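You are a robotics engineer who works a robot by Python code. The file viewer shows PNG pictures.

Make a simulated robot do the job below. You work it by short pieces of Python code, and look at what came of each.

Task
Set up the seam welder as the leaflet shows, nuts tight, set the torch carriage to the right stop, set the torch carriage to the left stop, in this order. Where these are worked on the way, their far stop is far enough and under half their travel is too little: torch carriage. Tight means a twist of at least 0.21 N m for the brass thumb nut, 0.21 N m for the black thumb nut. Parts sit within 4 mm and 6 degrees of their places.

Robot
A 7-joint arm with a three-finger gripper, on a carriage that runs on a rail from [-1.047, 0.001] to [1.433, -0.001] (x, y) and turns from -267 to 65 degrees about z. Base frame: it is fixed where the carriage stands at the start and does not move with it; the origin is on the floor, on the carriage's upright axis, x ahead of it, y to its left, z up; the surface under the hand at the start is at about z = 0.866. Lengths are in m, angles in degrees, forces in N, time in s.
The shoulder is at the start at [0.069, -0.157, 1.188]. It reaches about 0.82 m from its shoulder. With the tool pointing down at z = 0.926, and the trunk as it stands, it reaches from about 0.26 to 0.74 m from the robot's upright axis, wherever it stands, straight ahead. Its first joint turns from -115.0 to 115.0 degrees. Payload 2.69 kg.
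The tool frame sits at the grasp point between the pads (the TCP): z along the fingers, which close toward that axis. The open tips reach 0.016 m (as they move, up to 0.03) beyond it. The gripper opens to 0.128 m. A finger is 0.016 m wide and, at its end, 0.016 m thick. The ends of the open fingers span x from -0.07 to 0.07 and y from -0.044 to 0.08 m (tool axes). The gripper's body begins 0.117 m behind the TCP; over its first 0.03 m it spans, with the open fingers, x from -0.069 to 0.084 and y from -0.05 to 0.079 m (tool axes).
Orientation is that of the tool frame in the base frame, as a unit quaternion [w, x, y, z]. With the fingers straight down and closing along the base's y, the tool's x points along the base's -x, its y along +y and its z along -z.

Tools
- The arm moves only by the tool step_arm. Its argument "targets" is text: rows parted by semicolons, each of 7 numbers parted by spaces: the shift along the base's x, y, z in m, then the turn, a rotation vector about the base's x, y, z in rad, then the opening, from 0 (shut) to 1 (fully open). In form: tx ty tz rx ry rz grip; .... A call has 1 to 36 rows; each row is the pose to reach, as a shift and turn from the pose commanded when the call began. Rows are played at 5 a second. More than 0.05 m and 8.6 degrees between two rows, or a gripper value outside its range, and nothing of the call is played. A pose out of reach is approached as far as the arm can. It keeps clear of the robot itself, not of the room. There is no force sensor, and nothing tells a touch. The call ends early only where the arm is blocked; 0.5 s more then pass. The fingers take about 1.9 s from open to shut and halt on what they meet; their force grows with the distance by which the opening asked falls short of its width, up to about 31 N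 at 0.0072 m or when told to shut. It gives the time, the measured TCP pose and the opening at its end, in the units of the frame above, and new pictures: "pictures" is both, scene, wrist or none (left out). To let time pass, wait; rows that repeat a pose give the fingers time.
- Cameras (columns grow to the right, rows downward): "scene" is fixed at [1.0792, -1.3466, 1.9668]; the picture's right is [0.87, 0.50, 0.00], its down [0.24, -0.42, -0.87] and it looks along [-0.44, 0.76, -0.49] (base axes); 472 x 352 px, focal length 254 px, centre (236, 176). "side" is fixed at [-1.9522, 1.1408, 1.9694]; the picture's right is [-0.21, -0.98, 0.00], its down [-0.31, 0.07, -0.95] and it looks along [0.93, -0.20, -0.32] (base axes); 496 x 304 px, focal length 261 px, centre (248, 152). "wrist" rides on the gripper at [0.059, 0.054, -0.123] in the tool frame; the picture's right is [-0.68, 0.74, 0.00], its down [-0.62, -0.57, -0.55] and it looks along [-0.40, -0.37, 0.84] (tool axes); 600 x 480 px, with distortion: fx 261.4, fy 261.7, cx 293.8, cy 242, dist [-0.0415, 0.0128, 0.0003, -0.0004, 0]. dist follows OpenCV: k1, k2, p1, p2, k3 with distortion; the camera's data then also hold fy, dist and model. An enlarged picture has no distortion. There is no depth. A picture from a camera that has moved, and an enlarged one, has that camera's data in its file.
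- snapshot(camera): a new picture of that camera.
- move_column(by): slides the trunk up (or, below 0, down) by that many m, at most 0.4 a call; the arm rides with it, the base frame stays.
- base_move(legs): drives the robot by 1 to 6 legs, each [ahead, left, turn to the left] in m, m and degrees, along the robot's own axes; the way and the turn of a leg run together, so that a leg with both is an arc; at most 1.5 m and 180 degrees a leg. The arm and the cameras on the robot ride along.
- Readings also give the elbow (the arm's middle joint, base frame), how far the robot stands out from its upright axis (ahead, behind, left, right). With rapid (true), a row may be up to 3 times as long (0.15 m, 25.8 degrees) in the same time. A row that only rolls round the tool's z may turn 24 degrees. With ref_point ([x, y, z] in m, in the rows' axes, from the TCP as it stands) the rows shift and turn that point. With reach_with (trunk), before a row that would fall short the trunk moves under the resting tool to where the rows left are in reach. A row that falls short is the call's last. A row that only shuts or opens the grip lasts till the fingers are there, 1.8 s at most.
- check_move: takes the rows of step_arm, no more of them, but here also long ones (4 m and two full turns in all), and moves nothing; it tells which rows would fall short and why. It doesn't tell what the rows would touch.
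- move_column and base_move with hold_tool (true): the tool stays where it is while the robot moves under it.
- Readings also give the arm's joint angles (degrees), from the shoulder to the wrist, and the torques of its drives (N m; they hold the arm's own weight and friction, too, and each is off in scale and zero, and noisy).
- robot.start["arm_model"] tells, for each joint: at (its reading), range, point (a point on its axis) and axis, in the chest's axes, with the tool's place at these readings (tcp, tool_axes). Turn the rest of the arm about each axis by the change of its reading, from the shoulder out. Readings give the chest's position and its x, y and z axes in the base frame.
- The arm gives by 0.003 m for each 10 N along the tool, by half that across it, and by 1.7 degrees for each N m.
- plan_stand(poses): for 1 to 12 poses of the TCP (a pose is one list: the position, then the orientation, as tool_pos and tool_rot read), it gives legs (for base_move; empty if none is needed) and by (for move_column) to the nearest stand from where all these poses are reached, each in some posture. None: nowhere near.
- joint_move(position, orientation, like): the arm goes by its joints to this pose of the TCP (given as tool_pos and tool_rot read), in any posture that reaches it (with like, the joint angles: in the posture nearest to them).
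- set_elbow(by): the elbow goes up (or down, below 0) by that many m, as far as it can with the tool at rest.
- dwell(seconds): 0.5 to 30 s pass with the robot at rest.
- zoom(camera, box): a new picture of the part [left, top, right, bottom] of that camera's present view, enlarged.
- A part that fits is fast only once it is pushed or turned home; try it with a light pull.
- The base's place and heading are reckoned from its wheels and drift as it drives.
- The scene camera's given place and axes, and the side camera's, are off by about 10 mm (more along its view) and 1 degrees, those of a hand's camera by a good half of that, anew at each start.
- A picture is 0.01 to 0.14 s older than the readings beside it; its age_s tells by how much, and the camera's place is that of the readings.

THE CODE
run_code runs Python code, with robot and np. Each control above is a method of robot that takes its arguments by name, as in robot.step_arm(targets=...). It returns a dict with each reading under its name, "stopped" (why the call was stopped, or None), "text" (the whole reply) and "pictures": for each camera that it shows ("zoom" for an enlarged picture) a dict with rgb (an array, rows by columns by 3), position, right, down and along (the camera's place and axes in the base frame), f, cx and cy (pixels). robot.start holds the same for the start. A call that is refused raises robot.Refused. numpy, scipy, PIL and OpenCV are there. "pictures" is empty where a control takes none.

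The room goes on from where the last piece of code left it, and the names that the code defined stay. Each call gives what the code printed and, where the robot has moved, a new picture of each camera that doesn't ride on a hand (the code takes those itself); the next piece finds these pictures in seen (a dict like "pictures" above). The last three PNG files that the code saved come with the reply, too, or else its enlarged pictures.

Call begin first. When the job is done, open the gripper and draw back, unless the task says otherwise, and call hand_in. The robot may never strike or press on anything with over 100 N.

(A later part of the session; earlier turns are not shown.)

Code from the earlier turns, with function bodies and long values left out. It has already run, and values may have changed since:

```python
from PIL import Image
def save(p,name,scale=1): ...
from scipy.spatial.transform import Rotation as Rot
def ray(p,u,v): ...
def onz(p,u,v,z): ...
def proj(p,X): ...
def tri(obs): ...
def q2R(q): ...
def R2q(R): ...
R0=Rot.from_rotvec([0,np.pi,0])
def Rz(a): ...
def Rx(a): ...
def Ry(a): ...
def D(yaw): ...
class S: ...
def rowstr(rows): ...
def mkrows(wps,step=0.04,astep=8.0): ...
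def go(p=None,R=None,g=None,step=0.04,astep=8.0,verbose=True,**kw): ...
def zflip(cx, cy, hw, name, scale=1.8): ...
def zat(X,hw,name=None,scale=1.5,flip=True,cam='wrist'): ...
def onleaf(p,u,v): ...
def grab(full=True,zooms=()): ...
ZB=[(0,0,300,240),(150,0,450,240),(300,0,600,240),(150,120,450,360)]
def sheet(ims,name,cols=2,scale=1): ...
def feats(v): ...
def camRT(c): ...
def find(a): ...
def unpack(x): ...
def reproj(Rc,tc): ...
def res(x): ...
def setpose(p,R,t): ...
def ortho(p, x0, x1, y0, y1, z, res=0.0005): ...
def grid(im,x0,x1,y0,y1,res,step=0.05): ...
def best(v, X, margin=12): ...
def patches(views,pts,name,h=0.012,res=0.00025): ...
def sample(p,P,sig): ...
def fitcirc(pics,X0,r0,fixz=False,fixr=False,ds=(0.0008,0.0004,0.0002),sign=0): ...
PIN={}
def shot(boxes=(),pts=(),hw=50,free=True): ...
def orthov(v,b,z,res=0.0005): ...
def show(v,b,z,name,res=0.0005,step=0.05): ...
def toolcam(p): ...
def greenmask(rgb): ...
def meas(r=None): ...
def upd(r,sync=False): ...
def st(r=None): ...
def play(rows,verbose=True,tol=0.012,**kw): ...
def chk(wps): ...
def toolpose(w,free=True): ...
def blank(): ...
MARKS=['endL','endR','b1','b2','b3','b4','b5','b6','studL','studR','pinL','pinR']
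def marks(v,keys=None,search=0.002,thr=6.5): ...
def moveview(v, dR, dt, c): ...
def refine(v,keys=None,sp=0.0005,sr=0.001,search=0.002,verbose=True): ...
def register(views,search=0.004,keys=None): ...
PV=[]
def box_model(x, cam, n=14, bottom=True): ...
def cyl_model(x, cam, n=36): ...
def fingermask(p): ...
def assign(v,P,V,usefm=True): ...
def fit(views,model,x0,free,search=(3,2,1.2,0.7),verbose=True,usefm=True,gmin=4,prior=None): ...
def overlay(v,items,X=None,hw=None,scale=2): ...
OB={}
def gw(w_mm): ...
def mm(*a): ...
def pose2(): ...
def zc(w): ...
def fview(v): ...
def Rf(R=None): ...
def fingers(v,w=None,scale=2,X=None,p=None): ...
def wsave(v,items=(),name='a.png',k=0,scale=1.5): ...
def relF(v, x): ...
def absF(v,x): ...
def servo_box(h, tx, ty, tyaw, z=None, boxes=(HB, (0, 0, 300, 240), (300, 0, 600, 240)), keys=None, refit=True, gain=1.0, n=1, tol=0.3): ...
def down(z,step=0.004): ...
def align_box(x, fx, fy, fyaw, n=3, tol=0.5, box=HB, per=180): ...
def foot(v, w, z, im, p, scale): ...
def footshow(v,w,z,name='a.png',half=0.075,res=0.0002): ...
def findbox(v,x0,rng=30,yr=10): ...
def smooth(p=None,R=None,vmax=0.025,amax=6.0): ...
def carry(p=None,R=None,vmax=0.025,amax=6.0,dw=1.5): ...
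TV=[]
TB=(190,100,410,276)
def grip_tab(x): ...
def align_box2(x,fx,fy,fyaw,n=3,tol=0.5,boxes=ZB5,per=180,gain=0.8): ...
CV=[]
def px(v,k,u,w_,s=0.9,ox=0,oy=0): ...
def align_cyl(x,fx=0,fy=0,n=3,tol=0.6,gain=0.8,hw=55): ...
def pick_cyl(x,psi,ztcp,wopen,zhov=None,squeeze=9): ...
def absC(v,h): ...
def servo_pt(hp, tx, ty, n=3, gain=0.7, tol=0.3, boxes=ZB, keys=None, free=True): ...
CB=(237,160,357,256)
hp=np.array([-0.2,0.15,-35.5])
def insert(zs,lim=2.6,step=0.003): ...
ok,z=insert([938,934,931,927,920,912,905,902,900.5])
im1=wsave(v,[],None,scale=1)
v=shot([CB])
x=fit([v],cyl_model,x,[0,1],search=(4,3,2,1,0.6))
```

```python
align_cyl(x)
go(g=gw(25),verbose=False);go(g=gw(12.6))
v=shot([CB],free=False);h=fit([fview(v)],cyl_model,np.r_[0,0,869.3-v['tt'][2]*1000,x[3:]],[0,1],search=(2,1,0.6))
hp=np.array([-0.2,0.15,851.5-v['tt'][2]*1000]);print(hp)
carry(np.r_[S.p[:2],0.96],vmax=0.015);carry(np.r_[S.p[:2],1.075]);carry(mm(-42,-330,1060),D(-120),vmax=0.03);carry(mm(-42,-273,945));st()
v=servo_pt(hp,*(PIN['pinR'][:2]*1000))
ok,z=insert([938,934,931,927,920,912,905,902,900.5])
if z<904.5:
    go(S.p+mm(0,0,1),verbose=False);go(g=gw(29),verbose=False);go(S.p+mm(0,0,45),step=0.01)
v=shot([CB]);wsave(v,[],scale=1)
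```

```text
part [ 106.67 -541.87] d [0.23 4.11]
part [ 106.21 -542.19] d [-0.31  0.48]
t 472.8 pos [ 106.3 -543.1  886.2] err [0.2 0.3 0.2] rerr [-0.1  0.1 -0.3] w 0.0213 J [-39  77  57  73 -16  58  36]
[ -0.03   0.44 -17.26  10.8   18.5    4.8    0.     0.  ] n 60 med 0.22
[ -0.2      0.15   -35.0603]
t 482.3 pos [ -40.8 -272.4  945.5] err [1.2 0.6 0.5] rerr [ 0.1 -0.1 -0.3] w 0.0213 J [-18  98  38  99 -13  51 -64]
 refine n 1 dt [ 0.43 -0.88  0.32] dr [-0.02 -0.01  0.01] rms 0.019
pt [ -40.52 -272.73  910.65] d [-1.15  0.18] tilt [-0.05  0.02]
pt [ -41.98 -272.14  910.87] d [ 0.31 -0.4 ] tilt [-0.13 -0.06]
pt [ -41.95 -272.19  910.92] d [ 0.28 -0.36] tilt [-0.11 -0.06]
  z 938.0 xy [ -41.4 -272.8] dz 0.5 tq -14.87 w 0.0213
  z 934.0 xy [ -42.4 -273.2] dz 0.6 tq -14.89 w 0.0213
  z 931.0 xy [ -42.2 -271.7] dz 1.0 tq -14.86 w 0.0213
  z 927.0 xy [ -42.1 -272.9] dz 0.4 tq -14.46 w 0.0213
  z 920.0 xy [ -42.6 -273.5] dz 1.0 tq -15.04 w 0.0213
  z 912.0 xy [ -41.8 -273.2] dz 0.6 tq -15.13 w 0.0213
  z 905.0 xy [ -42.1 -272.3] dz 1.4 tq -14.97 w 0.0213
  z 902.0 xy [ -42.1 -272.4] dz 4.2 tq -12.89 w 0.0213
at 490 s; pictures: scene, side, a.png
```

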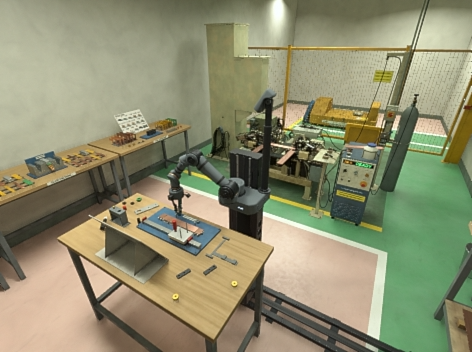

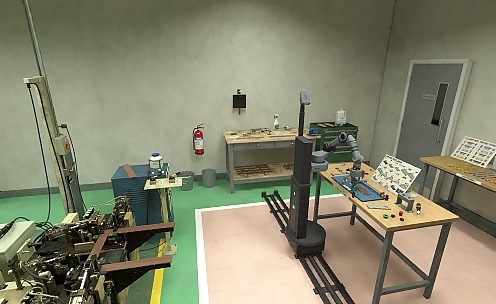

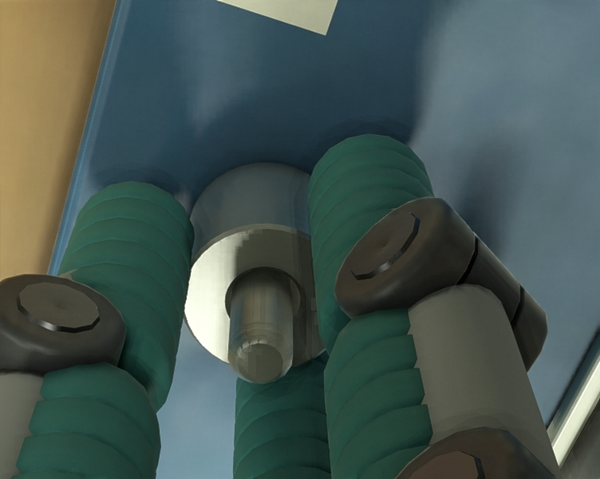

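```python
go(S.p+mm(0,0,3.5),verbose=False);go(g=gw(29),verbose=False);go(S.p+mm(0,0,45),step=0.01,verbose=False)
MARKS.remove('pinR')
go(mm(20,-300,1030),D(-137),g=1.0,verbose=False)
u1=shot(ZB[:3],pts=[mm(-42,-272,885)],hw=40);refine(u1)
go(mm(40,-330,1030),D(-200),verbose=False)
u2=shot(ZB[:3],pts=[mm(-42,-272,885),mm(128,-272,885)],hw=40);refine(u2)
for xx in (-41.7,128):
    x_=fit([u1,u2],cyl_model,[xx,-272.5,885,10.8,17.5,0,0,0],[0,1,2],search=(3,2,1,0.6))
sheet([u1['Z'][3]['rgb'],u2['Z'][3]['rgb'],u2['Z'][4]['rgb']],'a.png',cols=3,scale=0.75)
```

```text
refine n 4 dt [0.59 0.06 0.43] dr [ 0.   -0.03  0.22] rms 0.059
 refine n 4 dt [ 0.98 -0.17  0.61] dr [-0.01 -0.02 -0.  ] rms 0.045
[ -41.36 -273.03  886.73   10.8    17.5     0.      0.      0.  ] n 135 med 0.13
[ 128.81 -272.06  885.79   10.8    17.5     0.      0.      0.  ] n 130 med 0.10
at 496 s; pictures: scene, side, a.png
```

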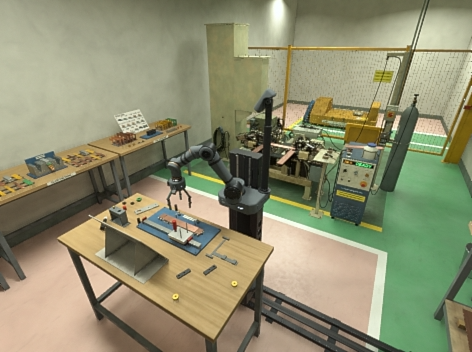

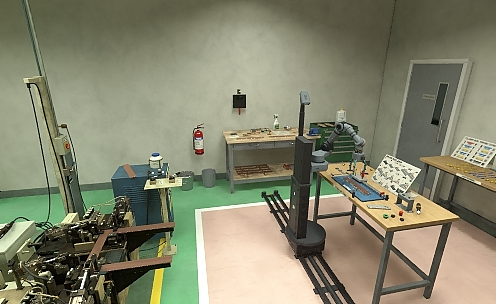

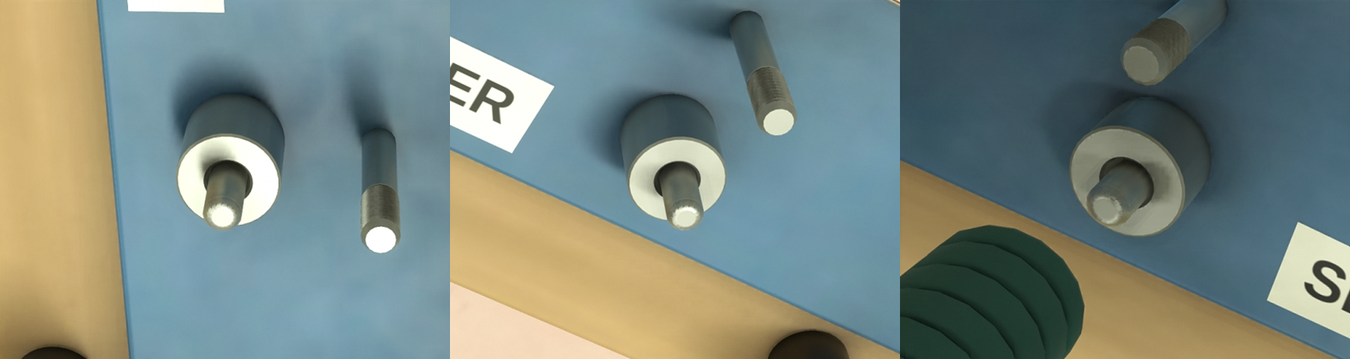

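```python
def holed(holes):
    # x[:9] as box; holes: list of (index of offset, index of radius) in x
    a=np.linspace(0,2*np.pi,20,endpoint=False);C=np.stack([np.cos(a),np.sin(a),0*a],1);T_=np.stack([-np.sin(a),np.cos(a),0*a],1)
    def m(x,cam):
        P,T,V=box_model(x,cam);R=Rz(x[3])*Ry(x[8])*Rx(x[7])
        for i,j in holes:
            P=np.r_[P,(R.apply(C*x[j]+[x[i],0,0])+x[:3])/1000];T=np.r_[T,R.apply(T_)];V=np.r_[V,np.ones(20,bool)]
        return P,T,V
    return m
clamp_model=holed([(9,11),(10,11)])
def absX(v,x): return np.r_[absF(v,x[:9]),x[9:]]
vs_=CV[2:]+PV[3:]+TV
OB['cl1']=fit(vs_,clamp_model,[434.3,-554.3,861.5,74.2,80,22,10,0,0,28,-4,4.8],[0,1,2,3,4,5,9,10,11],search=(2,1.2,0.7))
OB['cl2']=fit(vs_,clamp_model,[325.8,-648.7,861.5,-108.8,80,22,10,0,0,28,-4,4.8],[0,1,2,3,4,5,9,10,11],search=(2,1.2,0.7))
def align_m(model,x,fx,fy,fyaw,n=3,tol=0.7,boxes=(TB,),gain=0.8):
    for it in range(n):
        v=shot(boxes);x[:]=fit([v],model,x,[0,1,3],search=(3,2,1,0.7),verbose=False)
        yaw=(v['Rt']*R0.inv()).as_euler('ZYX',degrees=True)[0];dy=(x[3]-fyaw-yaw+180)%360-180
        d=(x[:3]-Rz(yaw+dy).apply([fx,fy,0]))/1000-v['tt'];d[2]=0
        print('part',np.round(x[[0,1,3]],2),'d',np.round(d[:2]*1000,2),round(dy,2));assert abs(dy)<15
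        if np.linalg.norm(d)*1000<tol and abs(dy)<0.6: break
        go(S.p+d*gain,Rz(dy*gain)*S.R,verbose=False)
    return v
def pick_clamp(x):
    psi=x[3]-180 if x[3]>0 else x[3];fyaw=x[3]-psi
    tcp=x[:3]-Rz(psi).apply([0,7.3,0])
    go(mm(tcp[0],tcp[1],960),D(psi),g=gw(48),verbose=False);go(mm(tcp[0],tcp[1],902),verbose=False)
    align_m(clamp_model,x,0,7.3,fyaw)
    down(888);down(881.7)
    go(S.p+Rf().apply(mm(0,0.8,0)),g=gw(39),verbose=False);go(g=gw(25))
    v=shot([TB],free=False);h=np.r_[0,6.3,x[2]-v['tt'][2]*1000,fyaw,x[4:]];h=fit([fview(v)],clamp_model,h,[0,1,3],search=(2,1,0.7))
    carry(np.r_[S.p[:2],0.90],vmax=0.006)
    v=shot([TB]);h=fit([fview(v)],clamp_model,h,[0,1,3],search=(2,1,0.7));h2=fit([fview(v)],clamp_model,h,[0,1,2,3,8],search=(1,0.7))
    wsave(fview(v),[(clamp_model,h)]);return h
go(mm(330,-400,1050),D(-106),verbose=False)
h=pick_clamp(OB['cl1'])
```

```text
[ 435.23 -555.63  860.78   74.05   80.39   23.71   10.      0.      0.     27.6    -4.3     4.9 ] n 1032 med 0.20
[ 325.36 -650.3   859.46 -108.87   80.91   23.92   10.      0.      0.     27.6    -4.73    4.64] n 1186 med 0.26
part [ 435.3  -554.01   74.05] d [ 0.27 -0.73] 0.07
part [ 435.65 -555.34   74.14] d [-0.09  0.44] 0.17
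cmd z 888.0 tcp [ 429.5 -552.7  889.1] dz 1.1 tq [-15.99, -3.36] w 0.048
cmd z 881.7 tcp [ 428.7 -553.5  882.6] dz 0.9 tq [-16.21, -3.83] w 0.048
t 504.8 pos [ 430.6 -554.1  882.4] err [1.4 0.3 0.7] rerr [ 0.1 -0.1 -0.1] w 0.0371 J [-63  63  51  90 -12  46   3]
[ -0.1    7.19 -22.17 180.05  80.39  23.71  10.     0.     0.    27.6   -4.3    4.9 ] n 86 med 0.09
[ -0.12   7.13 -22.17 180.09  80.39  23.71  10.     0.     0.    27.6   -4.3    4.9 ] n 86 med 0.09
[ -0.24   7.36 -21.57 180.31  80.39  23.71  10.     0.     0.54  27.6   -4.3    4.9 ] n 86 med 0.06
at 506 s; pictures: scene, side, a.png
```

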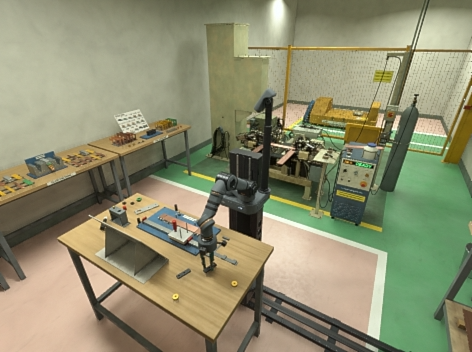

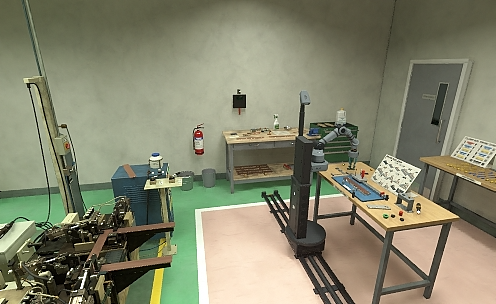

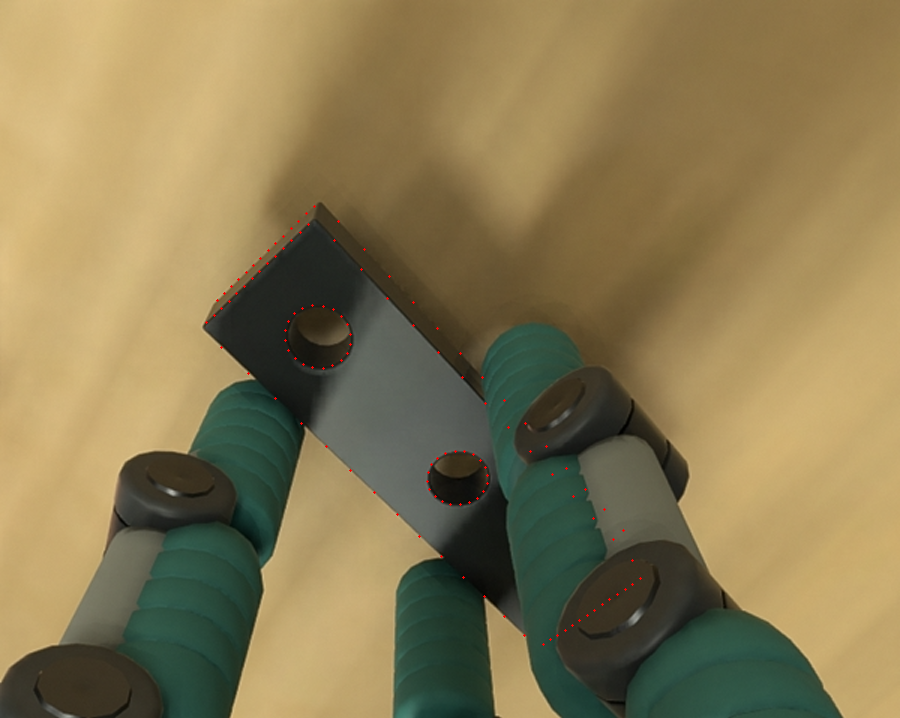

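```python
def servo_m(model,h,tx,ty,tyaw,off=0.0,n=3,gain=0.7,tol=0.3,boxes=None,keys=None,refit=True):
    # the point 'off' mm along the held part's axis goes to (tx,ty)
    for it in range(n):
        v=shot(boxes or [TB]+ZB[:3]+[(0,200,300,440),(200,200,500,440)]);refine(v,keys,verbose=(it==0))
        if refit: h[:]=fit([fview(v)],model,h,[0,1,3],search=(1.2,0.7),verbose=False)
        a=absX(v,h);dy=(tyaw-a[3]+180)%360-180;assert abs(dy)<10
        c=(a[:3]+Rz(a[3]).apply([off,0,0]))/1000
        print('pt',np.round(c*1000,2),'d',np.round([tx-c[0]*1000,ty-c[1]*1000,dy],2),'tilt',np.round(a[7:9],2),'h',np.round(h[[0,1,3]],2))
        if np.hypot(tx-c[0]*1000,ty-c[1]*1000)<tol and abs(dy)<0.4: break
        dy*=gain*0.8;d=Rz(dy).apply(v['tt']-c)+c-v['tt']+gain*np.r_[tx/1000-c[0],ty/1000-c[1],0]
        go(S.p+d,Rz(dy)*S.R,verbose=False)
    return v
h[2]=-22.8;h[6]=8;h[5]=24
v=shot([TB]);h=fit([fview(v)],clamp_model,h,[0,1,3],search=(2,1,0.7))
carry(mm(420,-540,960));carry(mm(330,-380,965),D(-90));carry(mm(121,-300,965));carry(mm(120.5,-300.5,946),vmax=0.01);st()
v=servo_m(clamp_model,h,128.08,-288.46,90.17,off=11.65,n=4)
wsave(v,[(clamp_model,absX(v,h))],scale=1.3)
```

```text
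[ -0.13   6.99 -22.8  180.05  80.39  24.     8.     0.     0.    27.6   -4.3    4.9 ] n 87 med 0.12
t 514.2 pos [ 122.  -300.5  946.2] err [1.5 0.  0.2] rerr [ 0.2 -0.  -0. ] w 0.0368 J [-45 110  27 122 -10  36 -75]
 refine n 4 dt [ 0.35 -0.83  0.88] dr [-0.02 -0.    0.01] rms 0.027
pt [ 128.47 -288.9   924.13] d [-0.39  0.44  0.25] tilt [ 0.03 -0.1 ] h [ -0.16   7.02 179.97]
pt [ 128.48 -288.83  924.46] d [-0.4   0.37  0.23] tilt [ 0.05 -0.09] h [ -0.16   7.01 179.98]
pt [ 127.83 -288.09  924.15] d [ 0.25 -0.37  0.18] tilt [ 0.03 -0.07] h [ -0.17   7.01 179.99]
pt [ 127.77 -287.95  924.57] d [ 0.31 -0.51 -0.29] tilt [ 0.04 -0.09] h [ -0.15   7.01 180.01]
at 516 s; pictures: scene, side, a.png
```

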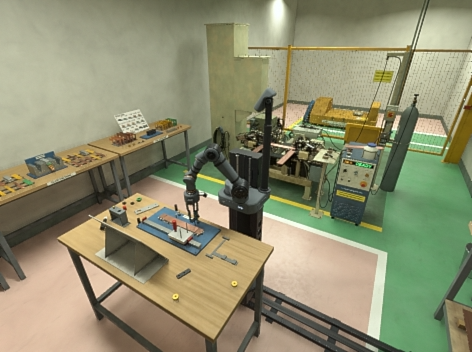

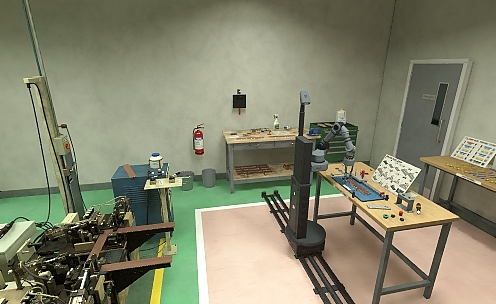

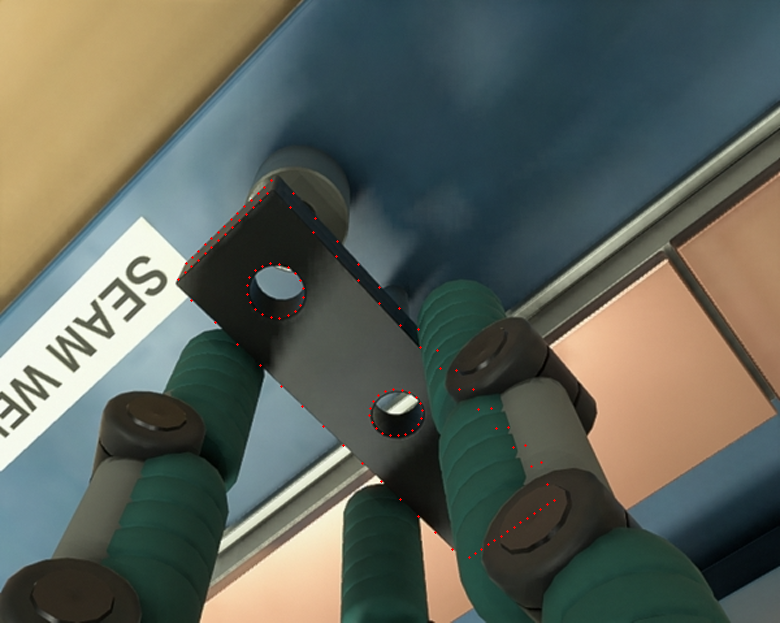

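```python
ok,z=insert([941,938,935,932,929,926,922,918,915.5,914])
v=shot([TB],free=False);wsave(v,[],scale=1.2)
```

```text
z 941.0 xy [ 120.1 -300.5] dz 1.6 tq -12.39 w 0.0368
  z 938.0 xy [ 120.2 -301.5] dz 0.8 tq -12.52 w 0.0368
  z 935.0 xy [ 120.6 -300.2] dz 0.8 tq -12.6 w 0.0368
  z 932.0 xy [ 120.4 -300.7] dz 1.0 tq -12.45 w 0.0368
  z 929.0 xy [ 121.2 -299.6] dz 1.0 tq -12.82 w 0.0368
  z 926.0 xy [ 120.9 -300.2] dz 2.0 tq -12.21 w 0.0368
  z 922.0 xy [ 121.2 -300.1] dz 0.6 tq -12.93 w 0.0368
  z 918.0 xy [ 121.1 -301.3] dz 0.2 tq -12.82 w 0.0368
  z 915.5 xy [ 121.1 -301.2] dz 2.6 tq -10.31 w 0.0368
  z 914.0 xy [ 121.1 -301.2] dz 4.1 tq -9.17 w 0.0368
at 522 s; pictures: scene, side, a.png
```

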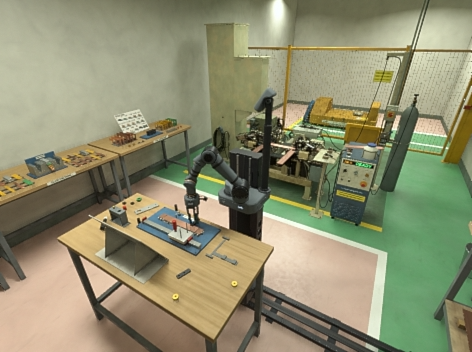

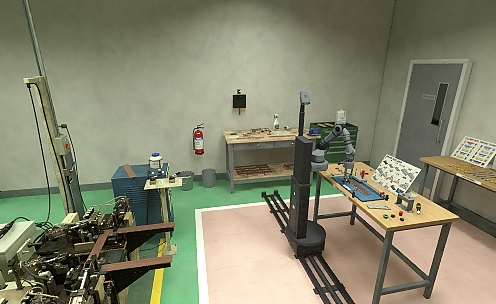

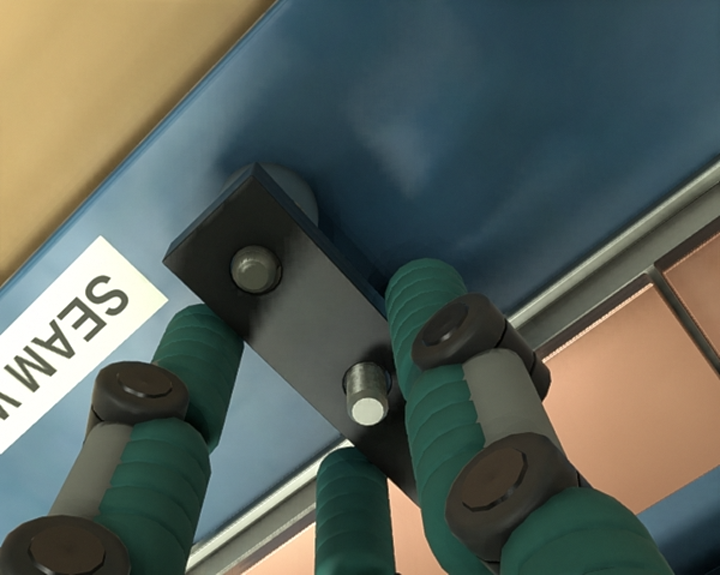

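```python
go(np.r_[S.p[:2],0.917],verbose=False);go(g=gw(44),verbose=False);go(S.p+mm(0,0,45),step=0.01,verbose=False)
v=shot([TB]+ZB[:3]);refine(v);OB['CL1']=fit([v],clamp_model,[128.1,-300.1,894.5,90.2,80.4,24,8,0,0,27.6,-4.3,4.9],[0,1,2,3],search=(2,1,0.7));im1=wsave(v,[],None,scale=1)
go(mm(330,-380,990),verbose=False);go(mm(340,-600,980),D(-108.9),verbose=False)
OB['cl2'][[2,5,6]]=[859.7,24,8]
h=pick_clamp(OB['cl2'])
sheet([im1,np.array(Image.open('a.png').resize((600,479)))],'a.png')
```

```text
refine n 4 dt [0.02 0.44 0.41] dr [-0.01 -0.03 -0.02] rms 0.039
[ 128.34 -300.04  897.98   90.11   80.4    24.      8.      0.      0.     27.6    -4.3     4.9 ] n 97 med 0.09
part [ 325.82 -649.25 -108.86] d [-0.21 -0.03] 0.16
cmd z 888.0 tcp [ 319.3 -647.3  889. ] dz 1.0 tq [-17.89, -4.01] w 0.048
cmd z 881.7 tcp [ 319.4 -647.6  882.6] dz 0.9 tq [-17.8, -4.38] w 0.048
t 532.6 pos [ 320.7 -647.7  881.8] err [1.5 0.5 0.1] rerr [-0.2  0.  -0.1] w 0.0371 J [-41  49  61  67 -16  60  -7]
[ -0.08   6.89 -22.69   0.09  80.91  24.     8.     0.     0.    27.6   -4.73   4.64] n 68 med 0.10
[ -0.02   6.73 -22.69  -0.06  80.91  24.     8.     0.     0.    27.6   -4.73   4.64] n 69 med 0.09
[ -0.42   7.91 -19.89   0.17  80.91  24.     8.     0.     0.54  27.6   -4.73   4.64] n 69 med 0.05
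at 534 s; pictures: scene, side, a.png
```

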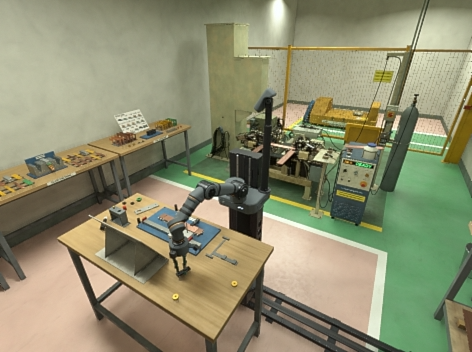

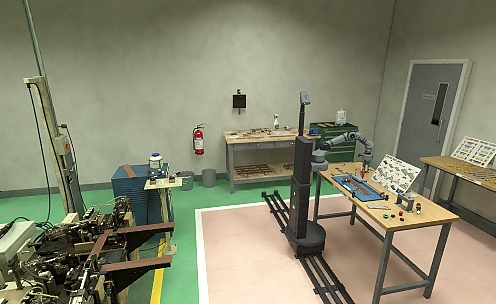

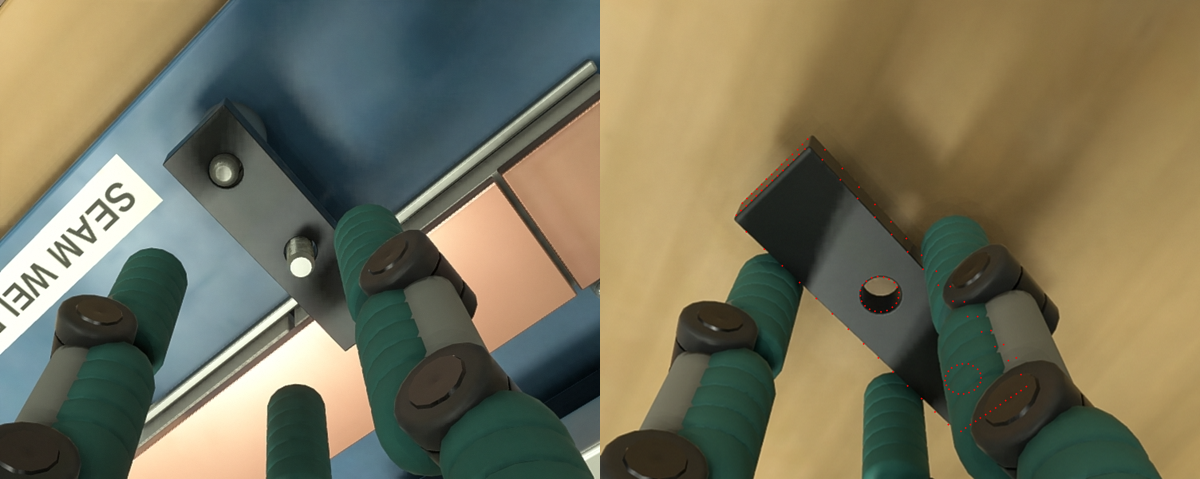

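```python
h[[4,9,10,11]]=[80.4,27.6,-4.3,4.8];h[2]=-22.3
carry(mm(326,-640,960));carry(mm(340,-430,975),D(-190));carry(mm(250,-310,975));carry(mm(60,-305,975),D(-230));carry(mm(-35,-300,965),D(-270));carry(mm(-35.5,-300.5,946),vmax=0.01);st()
v=servo_m(clamp_model,h,-41.63,-288.57,90.17,off=11.65,n=4,gain=0.6)
ok,z=insert([941,938,935,932,929,926,922,918,915.5,914])
v=shot([TB],free=False);wsave(v,[],scale=1.2)
```

```text
t 548.4 pos [ -36.1 -300.8  946.6] err [-0.6 -0.3  0.6] rerr [-0.2  0.2 -0. ] w 0.0367 J [-32 107  44  86 -16  59  88]
 refine n 4 dt [ 0.96 -0.51  0.11] dr [-0.01  0.02  0.03] rms 0.038
pt [ -40.73 -289.21  924.55] d [-0.9   0.64 -0.14] tilt [0.15 0.16] h [-0.34  6.92  0.23]
pt [ -40.54 -288.99  924.74] d [-1.09  0.42 -0.2 ] tilt [0.21 0.17] h [-0.34  6.94  0.27]
pt [ -42.02 -288.63  924.3 ] d [ 0.39  0.06 -0.22] tilt [0.19 0.15] h [-0.34  6.9   0.25]
pt [ -41.38 -288.34  924.8 ] d [-0.25 -0.23  0.3 ] tilt [0.16 0.08] h [-0.35  6.94  0.23]
  z 941.0 xy [ -34.7 -299.1] dz 0.8 tq -16.57 w 0.0367
  z 938.0 xy [ -35.4 -300. ] dz 1.6 tq -16.68 w 0.0367
  z 935.0 xy [ -34.4 -300.1] dz 0.0 tq -16.67 w 0.0367
  z 932.0 xy [ -34.7 -299.9] dz 0.5 tq -15.99 w 0.0367
  z 929.0 xy [ -34.7 -299.7] dz -0.5 tq -16.33 w 0.0367
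  z 926.0 xy [ -34.9 -299.9] dz 0.6 tq -16.81 w 0.0367
  z 922.0 xy [ -35.1 -299.6] dz 0.1 tq -16.71 w 0.0367
  z 918.0 xy [ -34.4 -300.1] dz 0.2 tq -16.94 w 0.0367
  z 915.5 xy [ -34.  -299.4] dz 2.8 tq -14.29 w 0.0367
at 556 s; pictures: scene, side, a.png
```

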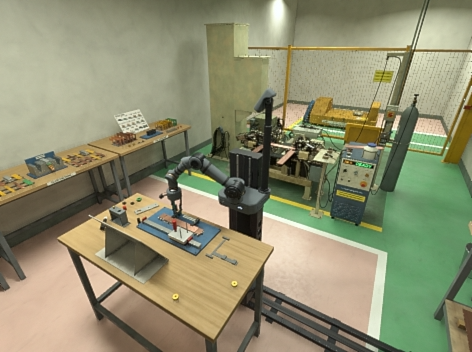

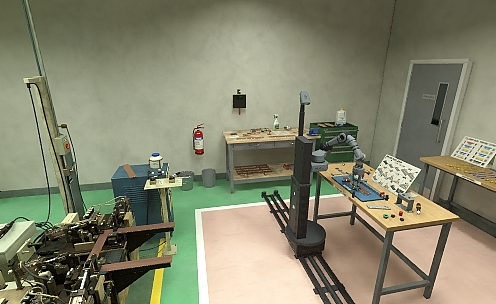

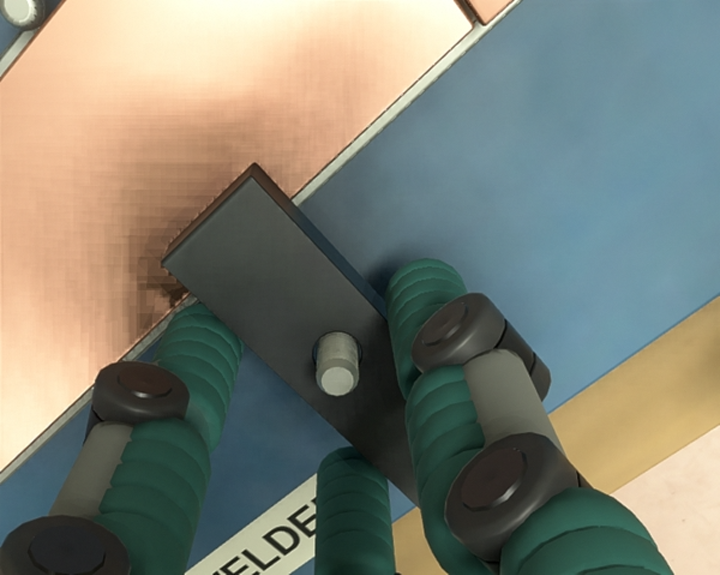

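```python
go(np.r_[S.p[:2],0.917],verbose=False);go(g=gw(44),verbose=False);go(S.p+mm(0,0,60),step=0.01,verbose=False)
go(mm(150,-320,1020),D(-190),verbose=False);go(mm(330,-310,1000),D(-137),g=1.0,verbose=False)
go(mm(300,-300,940),Ry(25)*D(-137))
u1=shot(ZB[:3],pts=[mm(128,-300,890),mm(-42,-300,890)],hw=40);refine(u1)
sheet([u1['Z'][3]['rgb'],u1['Z'][4]['rgb']],'a.png',scale=1.2)
for xx in (128.1,-41.6): fit([u1],clamp_model,[xx,-300.1,895.5,90.2,80.4,24,9,0,0,27.6,-4.3,4.9],[1,2,6,8],search=(2,1,0.7))
```

```text
t 563.9 pos [ 300.2 -299.4  939.4] err [ 0.2  0.6 -0.6] rerr [-0.1 -0.2 -0.3] w 0.1281 J [-104  110   28  132  -67   34   86]
 refine n 1 dt [-0.16  0.21  0.16] dr [ 0.    0.   -0.01] rms 0.007
[ 128.1  -300.53  896.06   90.2    80.4    24.      9.68    0.     -0.04   27.6    -4.3     4.9 ] n 109 med 0.04
[ -41.6  -299.24  895.85   90.2    80.4    24.      9.77    0.      0.     27.6    -4.3     4.9 ] n 81 med 0.09
at 564 s; pictures: scene, side, a.png
```

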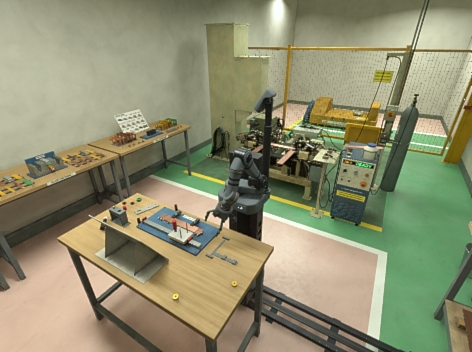

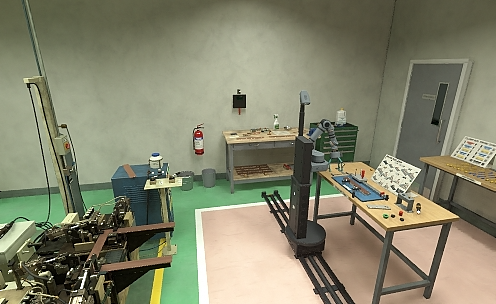

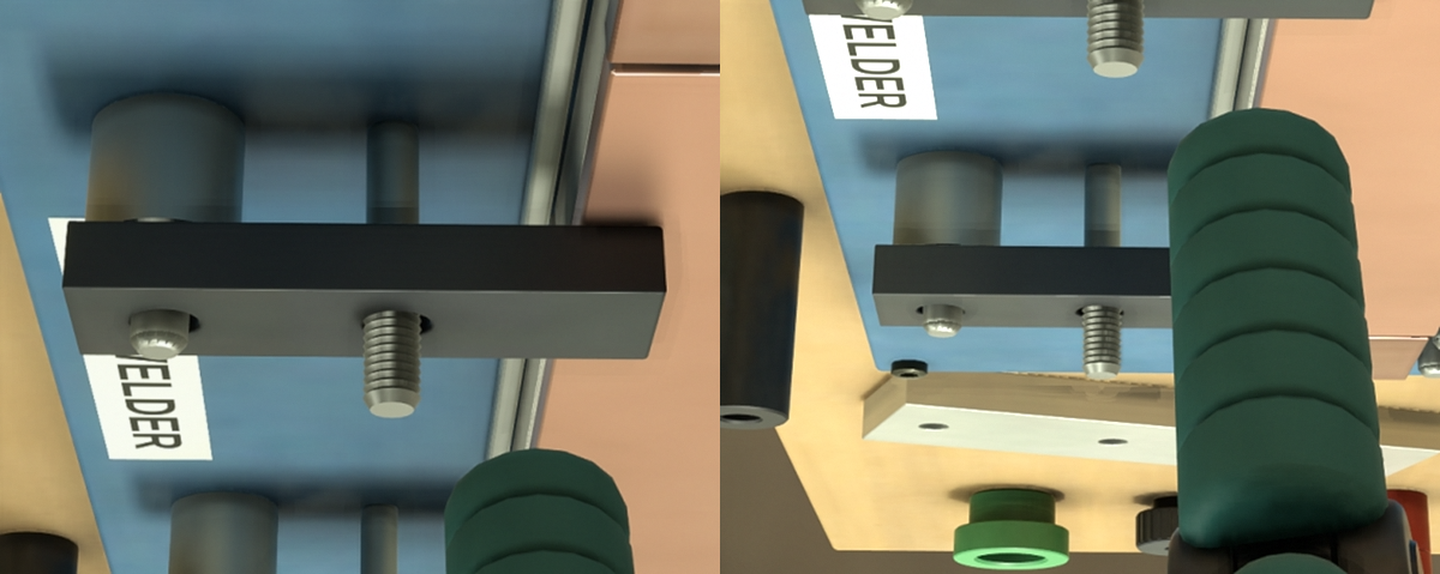

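```python
go(mm(330,-330,1000),D(-137),verbose=False)
go(mm(590,-560,970),D(-47),g=gw(46),verbose=False)
x=OB['n2'].copy();x[2:6]=[866.5,15.2,10.5,4.6]
v,h=pick_cyl(x,-47,887.0,46)
hp=np.array([-0.2,0.15,851.3-v['tt'][2]*1000]);print(hp)
carry(np.r_[S.p[:2],0.96]);v=shot([CB]);h=fit([fview(v)],cyl_model,h,[0,1],search=(2,1,0.6));im1=wsave(fview(v),[(cyl_model,h)],None,scale=1)
carry(mm(340,-380,985),vmax=0.03);carry(mm(128,-304,985),vmax=0.03);carry(mm(127,-304.4,955),D(-10));st()
print(S.last['text'])
MK=['endL','endR','b1','b2','b3','b4','b5','b6']
v=servo_pt(hp,*(PIN['studL'][:2]*1000),boxes=ZB+[(0,200,300,440),(200,200,500,440)])
sheet([im1,v['Z'][3]['rgb']],'a.png')
```

```text
part [ 602.62 -570.37] d [-1.99  0.57]
part [ 602.82 -570.97] d [ 0.05 -0.24]
cmd z 887.0 tcp [ 602.5 -570.7  887.4] dz 0.4 tq [-17.66, -3.95] w 0.0459
t 572.0 pos [ 602.2 -570.8  887.3] err [ 0.8 -0.4  0.3] rerr [-0.2  0.1 -0.1] w 0.0288 J [-60  38  57  72 -16  59 -37]
[ -0.19  -0.07 -21.17  15.2   10.5    4.6    0.     0.  ] n 60 med 0.10
[ -0.2      0.15   -36.3714]
[ -0.03   0.25 -21.17  15.2   10.5    4.6    0.     0.  ] n 60 med 0.10
t 582.2 pos [ 127.6 -304.5  955.3] err [ 0.6 -0.1  0.3] rerr [ 0.1 -0.  -0.2] w 0.0288 J [ -38  103   22  127   -9   36 -155]
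time: 582.2
tool_pos: [0.1279, -0.3048, 0.9553]
tool_rot: [0.0, 0.089, 0.996, 0.001]
gripper_width: 0.0288
joint angles: [-38.5, 103.3, 22.4, 126.6, -9.3, 36.1, -154.7]
joint torques: [-0.07, 1.42, -11.18, -3.03, -0.02, 0.09, 0.06]
elbow: [0.2652, -0.2432, 1.4181]
joints allow a turn about the tool's z of: [320.0, -10.0]
trunk travel left (down, up): [-0.783, 0.207]
robot x, y, heading: [0.2997, -0.0022, -90.9]
stands out: [0.365, 0.219, 1.346, 1.557]
chest position: [0.2982, -0.0007, 1.1648]
chest axes: [[-0.0145, -0.9999, -0.0001], [0.9999, -0.0145, 0.0001], [-0.0001, -0.0001, 1.0]]
 refine n 2 dt [ 0.05 -0.25 -0.02] dr [ 0.03 -0.01  0.05] rms 0.073
pt [ 128.   -304.55  919.26] d [0.13 0.15] tilt [-0.08 -0.06]
at 582 s; pictures: scene, side, a.png
```

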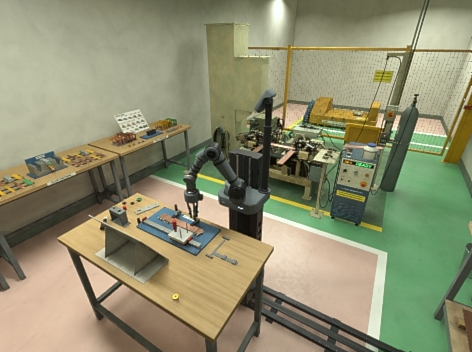

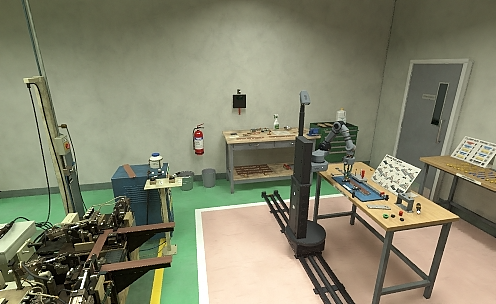

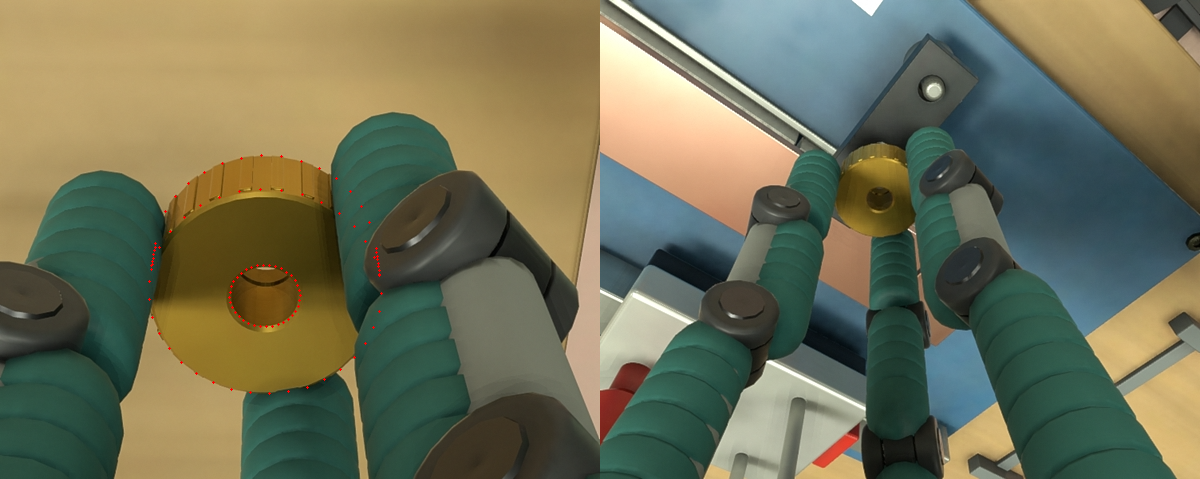

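```python
MARKS[:]=['endL','endR','b1','b2','b3','b4','b5','b6','pinL','pinR','studR']
NB=[(150,60,450,300),(0,0,300,240),(300,0,600,240),(0,200,300,440),(200,200,500,440)]
down(948)
v=servo_pt(hp,*(PIN['studL'][:2]*1000),boxes=NB,gain=0.6)
ok,z=insert([946,944.5,943,941.5,940,938,936,934,932,930],lim=2.3)
v=shot(NB,free=False);refine(v);print(absC(v,hp),S.last['joint torques']);wsave(v,[],scale=1)
```

```text
cmd z 948.0 tcp [ 128.5 -304.7  948.5] dz 0.5 tq [-12.1, -3.02] w 0.0288
 refine n 3 dt [0.62 0.03 0.55] dr [ 0.03 -0.    0.02] rms 0.046
pt [ 128.7  -304.33  912.57] d [-0.57 -0.07] tilt [-0.11 -0.15]
pt [ 128.85 -304.2   912.96] d [-0.73 -0.19] tilt [-0.09 -0.14]
pt [ 127.81 -304.8   912.55] d [0.32 0.41] tilt [-0.06 -0.16]
  z 946.0 xy [ 127.3 -304.7] dz 0.7 tq -11.75 w 0.0288
  z 944.5 xy [ 127.2 -304.3] dz 0.3 tq -11.56 w 0.0288
  z 943.0 xy [ 127.3 -304.7] dz 0.4 tq -11.71 w 0.0288
  z 941.5 xy [ 127.6 -304.6] dz -0.1 tq -11.67 w 0.0288
  z 940.0 xy [ 128.5 -304.2] dz 1.5 tq -11.43 w 0.0288
  z 938.0 xy [ 127.6 -304.1] dz 0.8 tq -12.13 w 0.0288
  z 936.0 xy [ 127.5 -304. ] dz 2.8 tq -9.86 w 0.0288
 refine n 2 dt [ 0.77 -1.11 -0.11] dr [ 0.01 -0.03 -0.03] rms 0.028
[ 128.2388 -304.9426  902.2914] [0.84, 2.45, -9.86, -2.37, -0.26, -0.1, 0.05]
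at 587 s; pictures: scene, side, a.png
```

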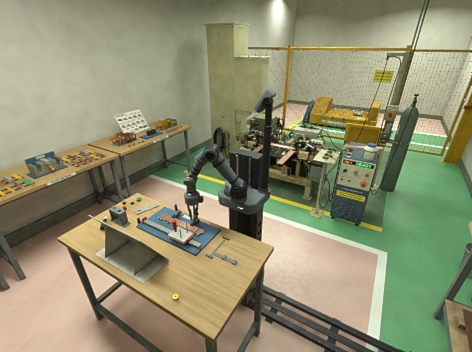

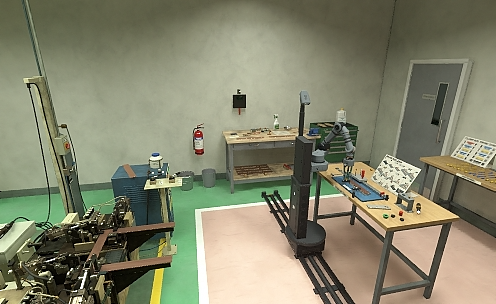

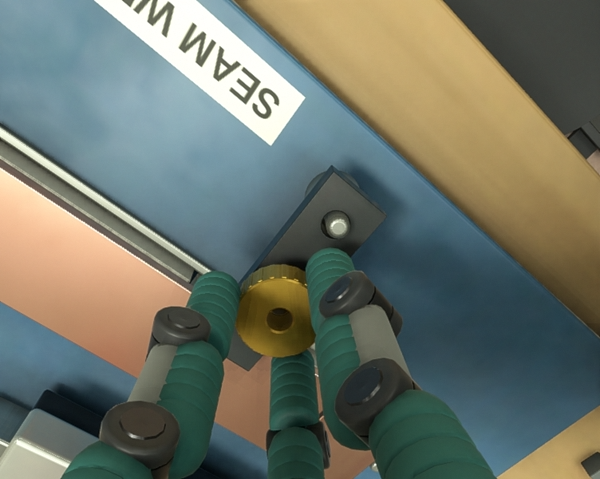

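```python
def turn(deg,dz=0.0,rate=15):
    n=max(1,int(np.ceil(abs(deg)/rate)))
    if dz: n=max(n,int(np.ceil(abs(deg)/8)))
    rows=[(S.p+mm(0,0,dz*(i+1)/n),Rz(deg*(i+1)/n)*S.R,S.g) for i in range(n)]
    return play(rows,verbose=False)
def rep():
    R,t=pose2();r=S.last
    e=np.degrees((R*S.R.inv()).as_rotvec())
    print('J7 %.0f'%r['joint angles'][6],'tcp',np.round(t*1000,1),'dz %.1f'%((t[2]-S.p[2])*1000),'rerr',np.round(e,1),'T7',r['joint torques'][6],'T3',r['joint torques'][2],'w',r['gripper_width'])
    return t[2]*1000,r['joint torques'][6],e[2]
go(np.r_[S.p[:2],0.9367],verbose=False)
for i in range(7):
    turn(-44);z,T,e=rep()
    if abs(T-0.08)>0.4 or abs(e)>2: break
    if z-S.p[2]*1000<1.2: go(np.r_[S.p[:2],(z-2)/1000],verbose=False)
blank()
```

```text
J7 -110 tcp [ 127.8 -304.1  938.7] dz 2.0 rerr [-0.1 -0.1  0.1] T7 0.13 T3 -10.68 w 0.0288
J7 -66 tcp [ 127.1 -304.3  938.4] dz 1.7 rerr [-0.1 -0.  -0.1] T7 0.11 T3 -10.51 w 0.0288
J7 -22 tcp [ 127.8 -303.7  937.9] dz 1.2 rerr [-0.2  0.1  0.2] T7 0.11 T3 -10.67 w 0.0288
J7 22 tcp [ 128.  -304.4  937.8] dz 1.1 rerr [-0.1  0.1  0. ] T7 0.11 T3 -11.13 w 0.0288
J7 66 tcp [ 128.4 -304.   938.6] dz 2.8 rerr [0.1 0.1 0. ] T7 0.14 T3 -10.32 w 0.0288
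J7 110 tcp [ 128.4 -304.1  937.9] dz 2.1 rerr [ 0.  0. -0.] T7 0.11 T3 -9.89 w 0.0288
J7 155 tcp [ 129.  -304.4  937.9] dz 2.1 rerr [-0.  -0.  -0.1] T7 0.12 T3 -10.49 w 0.0288
at 595 s; pictures: scene, side, a.png
```

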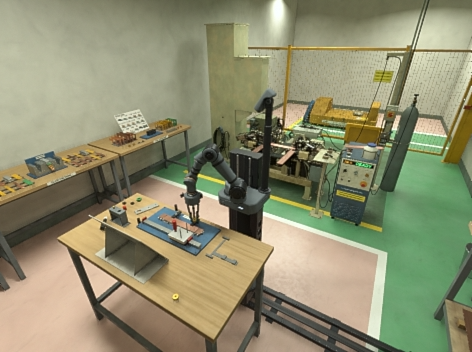

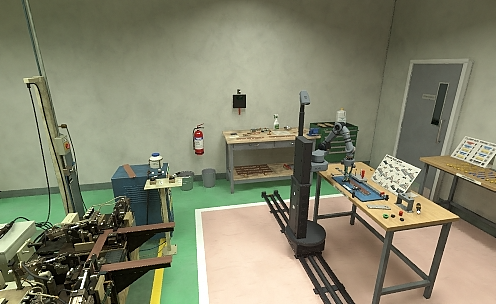

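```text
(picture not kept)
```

```python
go(np.r_[S.p[:2],0.9400],verbose=False);rep()
go(np.r_[S.p[:2],0.9373],verbose=False);rep()
def rewind(wopen,wshut,j7=-160):
    go(g=gw(wopen),verbose=False)
    turn(S.last['joint angles'][6]-j7,rate=22)
    go(g=gw(wshut),verbose=False)
def stroke(lim=0.35,press=1.2,step=45,verbose=False,T0=0.1):
    Z=[];TT=[]
    while S.last['joint angles'][6]<165-12:
        d=min(step,165-S.last['joint angles'][6]);turn(-d)
        R,t=pose2();z=t[2]*1000;T=S.last['joint torques'][6];e=np.degrees((R*S.R.inv()).as_rotvec())[2];Z.append(z);TT.append(T)
        if verbose: rep()
        if abs(T-T0)>lim or abs(e)>1.5: print('torque',np.round(Z,1),TT,'e',round(e,2),'J7',S.last['joint angles'][6]);return True,z
    print('z',np.round(Z,1),'mean %.2f'%np.mean(Z),'cmd %.1f'%(S.p[2]*1000),'T',TT,'w',S.last['gripper_width'])
    return False,np.mean(Z)-0.5
rewind(37,21)
done,z=stroke()
v=shot(NB,free=False);refine(v);print(absC(v,hp));h=fit([fview(v)],cyl_model,h,[2],search=(2,1,0.6));wsave(v,[],scale=1)
```

```text
J7 155 tcp [ 129.  -304.4  937.9] dz -2.1 rerr [ 0.  -0.1 -0.1] T7 0.1 T3 -15.13 w 0.0288
J7 155 tcp [ 128.7 -304.3  937.7] dz 0.4 rerr [-0. -0. -0.] T7 0.08 T3 -12.18 w 0.0288
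z [937.  936.5 937.1 936.9 936.7 937.1 936.5] mean 936.83 cmd 937.3 T [0.1, 0.06, 0.16, 0.18, 0.09, 0.16, 0.14] w 0.0296
 refine n 1 dt [0.73 0.17 0.2 ] dr [-0.   -0.01  0.01] rms 0.015
[ 128.5291 -304.8306  900.3005]
[ -0.03   0.25 -21.68  15.2   10.5    4.6    0.     0.  ] n 58 med 0.10
at 608 s; pictures: scene, side, a.png
```

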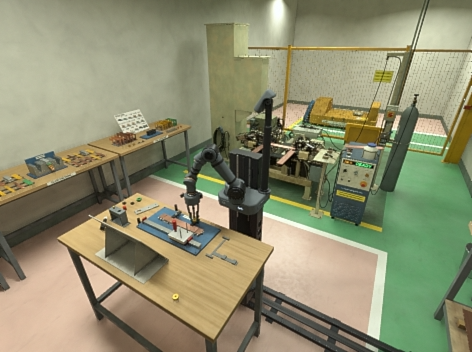

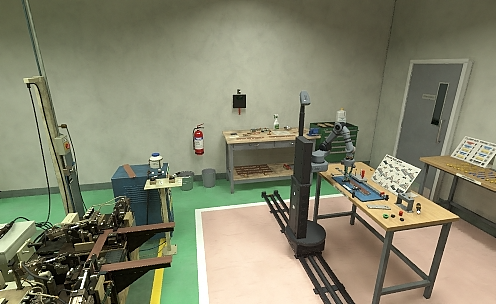

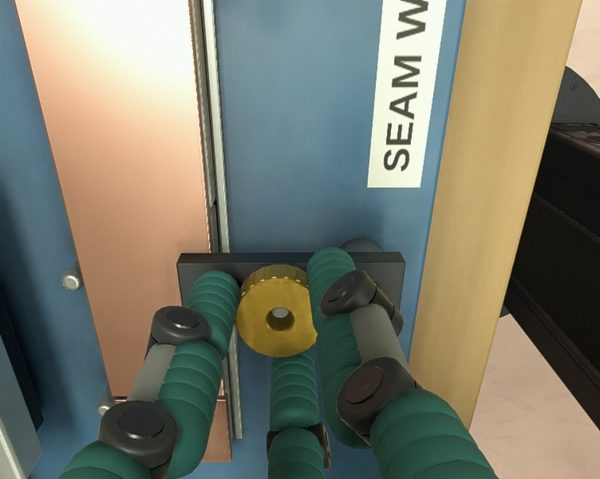

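```python
for i in range(6):
    go(g=gw(37),verbose=False)
    go(np.r_[S.p[:2],max(0.9322,S.p[2]-0.0012)],verbose=False)
    rewind(37,21)
    done,z=stroke(step=25 if i>=2 else 45)
    if done: break
rep()
v=shot(NB,free=False);refine(v);h=fit([fview(v)],cyl_model,h,[2],search=(2,1,0.6));print('nut top',absC(v,h[:3]));wsave(v,[],scale=1)
```

```text
z [936.9 936.5 937.2 936.5 936.5 936.5 935.9] mean 936.56 cmd 936.1 T [0.19, 0.11, 0.13, 0.11, 0.17, 0.1, 0.16] w 0.0289
z [934.8 934.8 935.3 934.9 934.8 935.6 935. ] mean 935.03 cmd 934.9 T [0.16, 0.1, 0.18, 0.16, 0.07, 0.08, 0.18] w 0.0296
torque [933.8 933.5 933.6 933.9 933.5 933.6 933.4 933.4 933.6 933.8 933.8 933.6] [0.14, 0.15, 0.11, 0.15, 0.03, 0.05, 0.2, 0.25, 0.26, 0.2, 0.42, 0.57] e 0.76 J7 138.3
J7 138 tcp [ 128.  -304.7  933.6] dz -0.1 rerr [-0.  -0.3  0.8] T7 0.57 T3 -12.67 w 0.0288
 refine n 2 dt [0.71 0.17 0.26] dr [-0.    0.    0.04] rms 0.045
[ -0.03   0.25 -22.34  15.2   10.5    4.6    0.     0.  ] n 58 med 0.09
nut top [ 128.6557 -304.4429  911.4987]
at 654 s; pictures: scene, side, a.png
```

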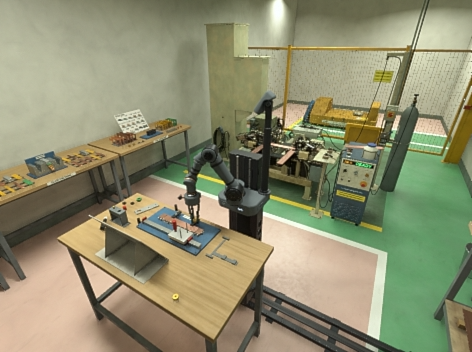

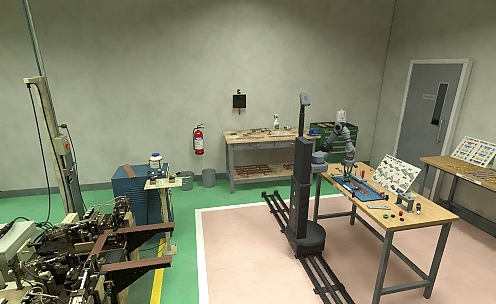

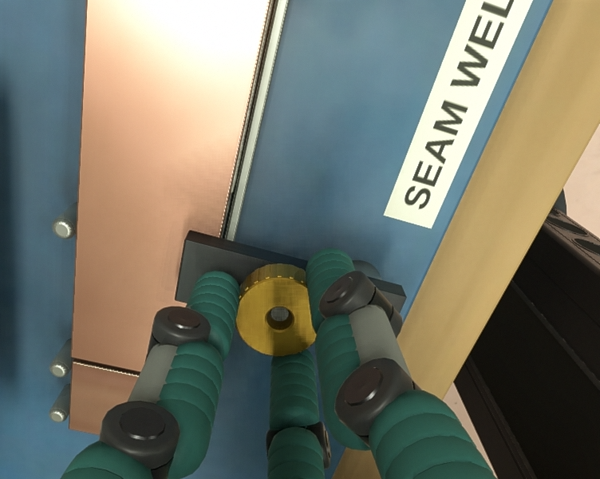

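```python
TT=[robot.dwell(seconds=0.5)['joint torques'][6] for i in range(4)];print(TT)
go(g=gw(38),verbose=False);print([robot.dwell(seconds=0.5)['joint torques'][6] for i in range(4)])
go(S.p+mm(0,0,60),step=0.015,verbose=False)
turn(110,rate=22)
go(mm(330,-400,1000),verbose=False);go(mm(380,-620,980),D(-172.7),g=gw(46))
MARKS.remove('studR')
ax=Rz(-82.7).apply([0,-1,0])   # axis for leaning the tip outward
def lean(a): return Rot.from_rotvec(np.radians(a)*ax)*D(-172.7)
print(lean(12).apply([0,0,1]))
for a in (8,10,12,14):
    R=lean(a);tip=mm(392,-784.5,858);p=tip-R.apply([0,0,0.0296])
    print(a,end=' ');chk([(p+mm(0,0,35),R),(p,R)])
```

```text
[0.39, 0.34, 0.31, 0.21]
[0.07, 0.11, 0.07, 0.07]
t 665.3 pos [ 381.4 -620.6  980.6] err [ 1.4 -0.6  0.6] rerr [0.5 0.1 0.2] w 0.0457 J [-39  39  42  78 -20  71  62]
[ 0.0264 -0.2062 -0.9781]
8 would fall short: row 1, 2 (row 1: the arm is stretched; short by 0.011 m and 0.0 degrees; no clear posture reaches the last pose from here; it does with the tool turned by [-9.0, -12.0, 1.0] degrees about the base axes; with reach_with the robot looks for a place from which the rows are in reach)
10 every row is in reach
12 every row is in reach
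14 every row is in reach
at 665 s; pictures: scene, side
```

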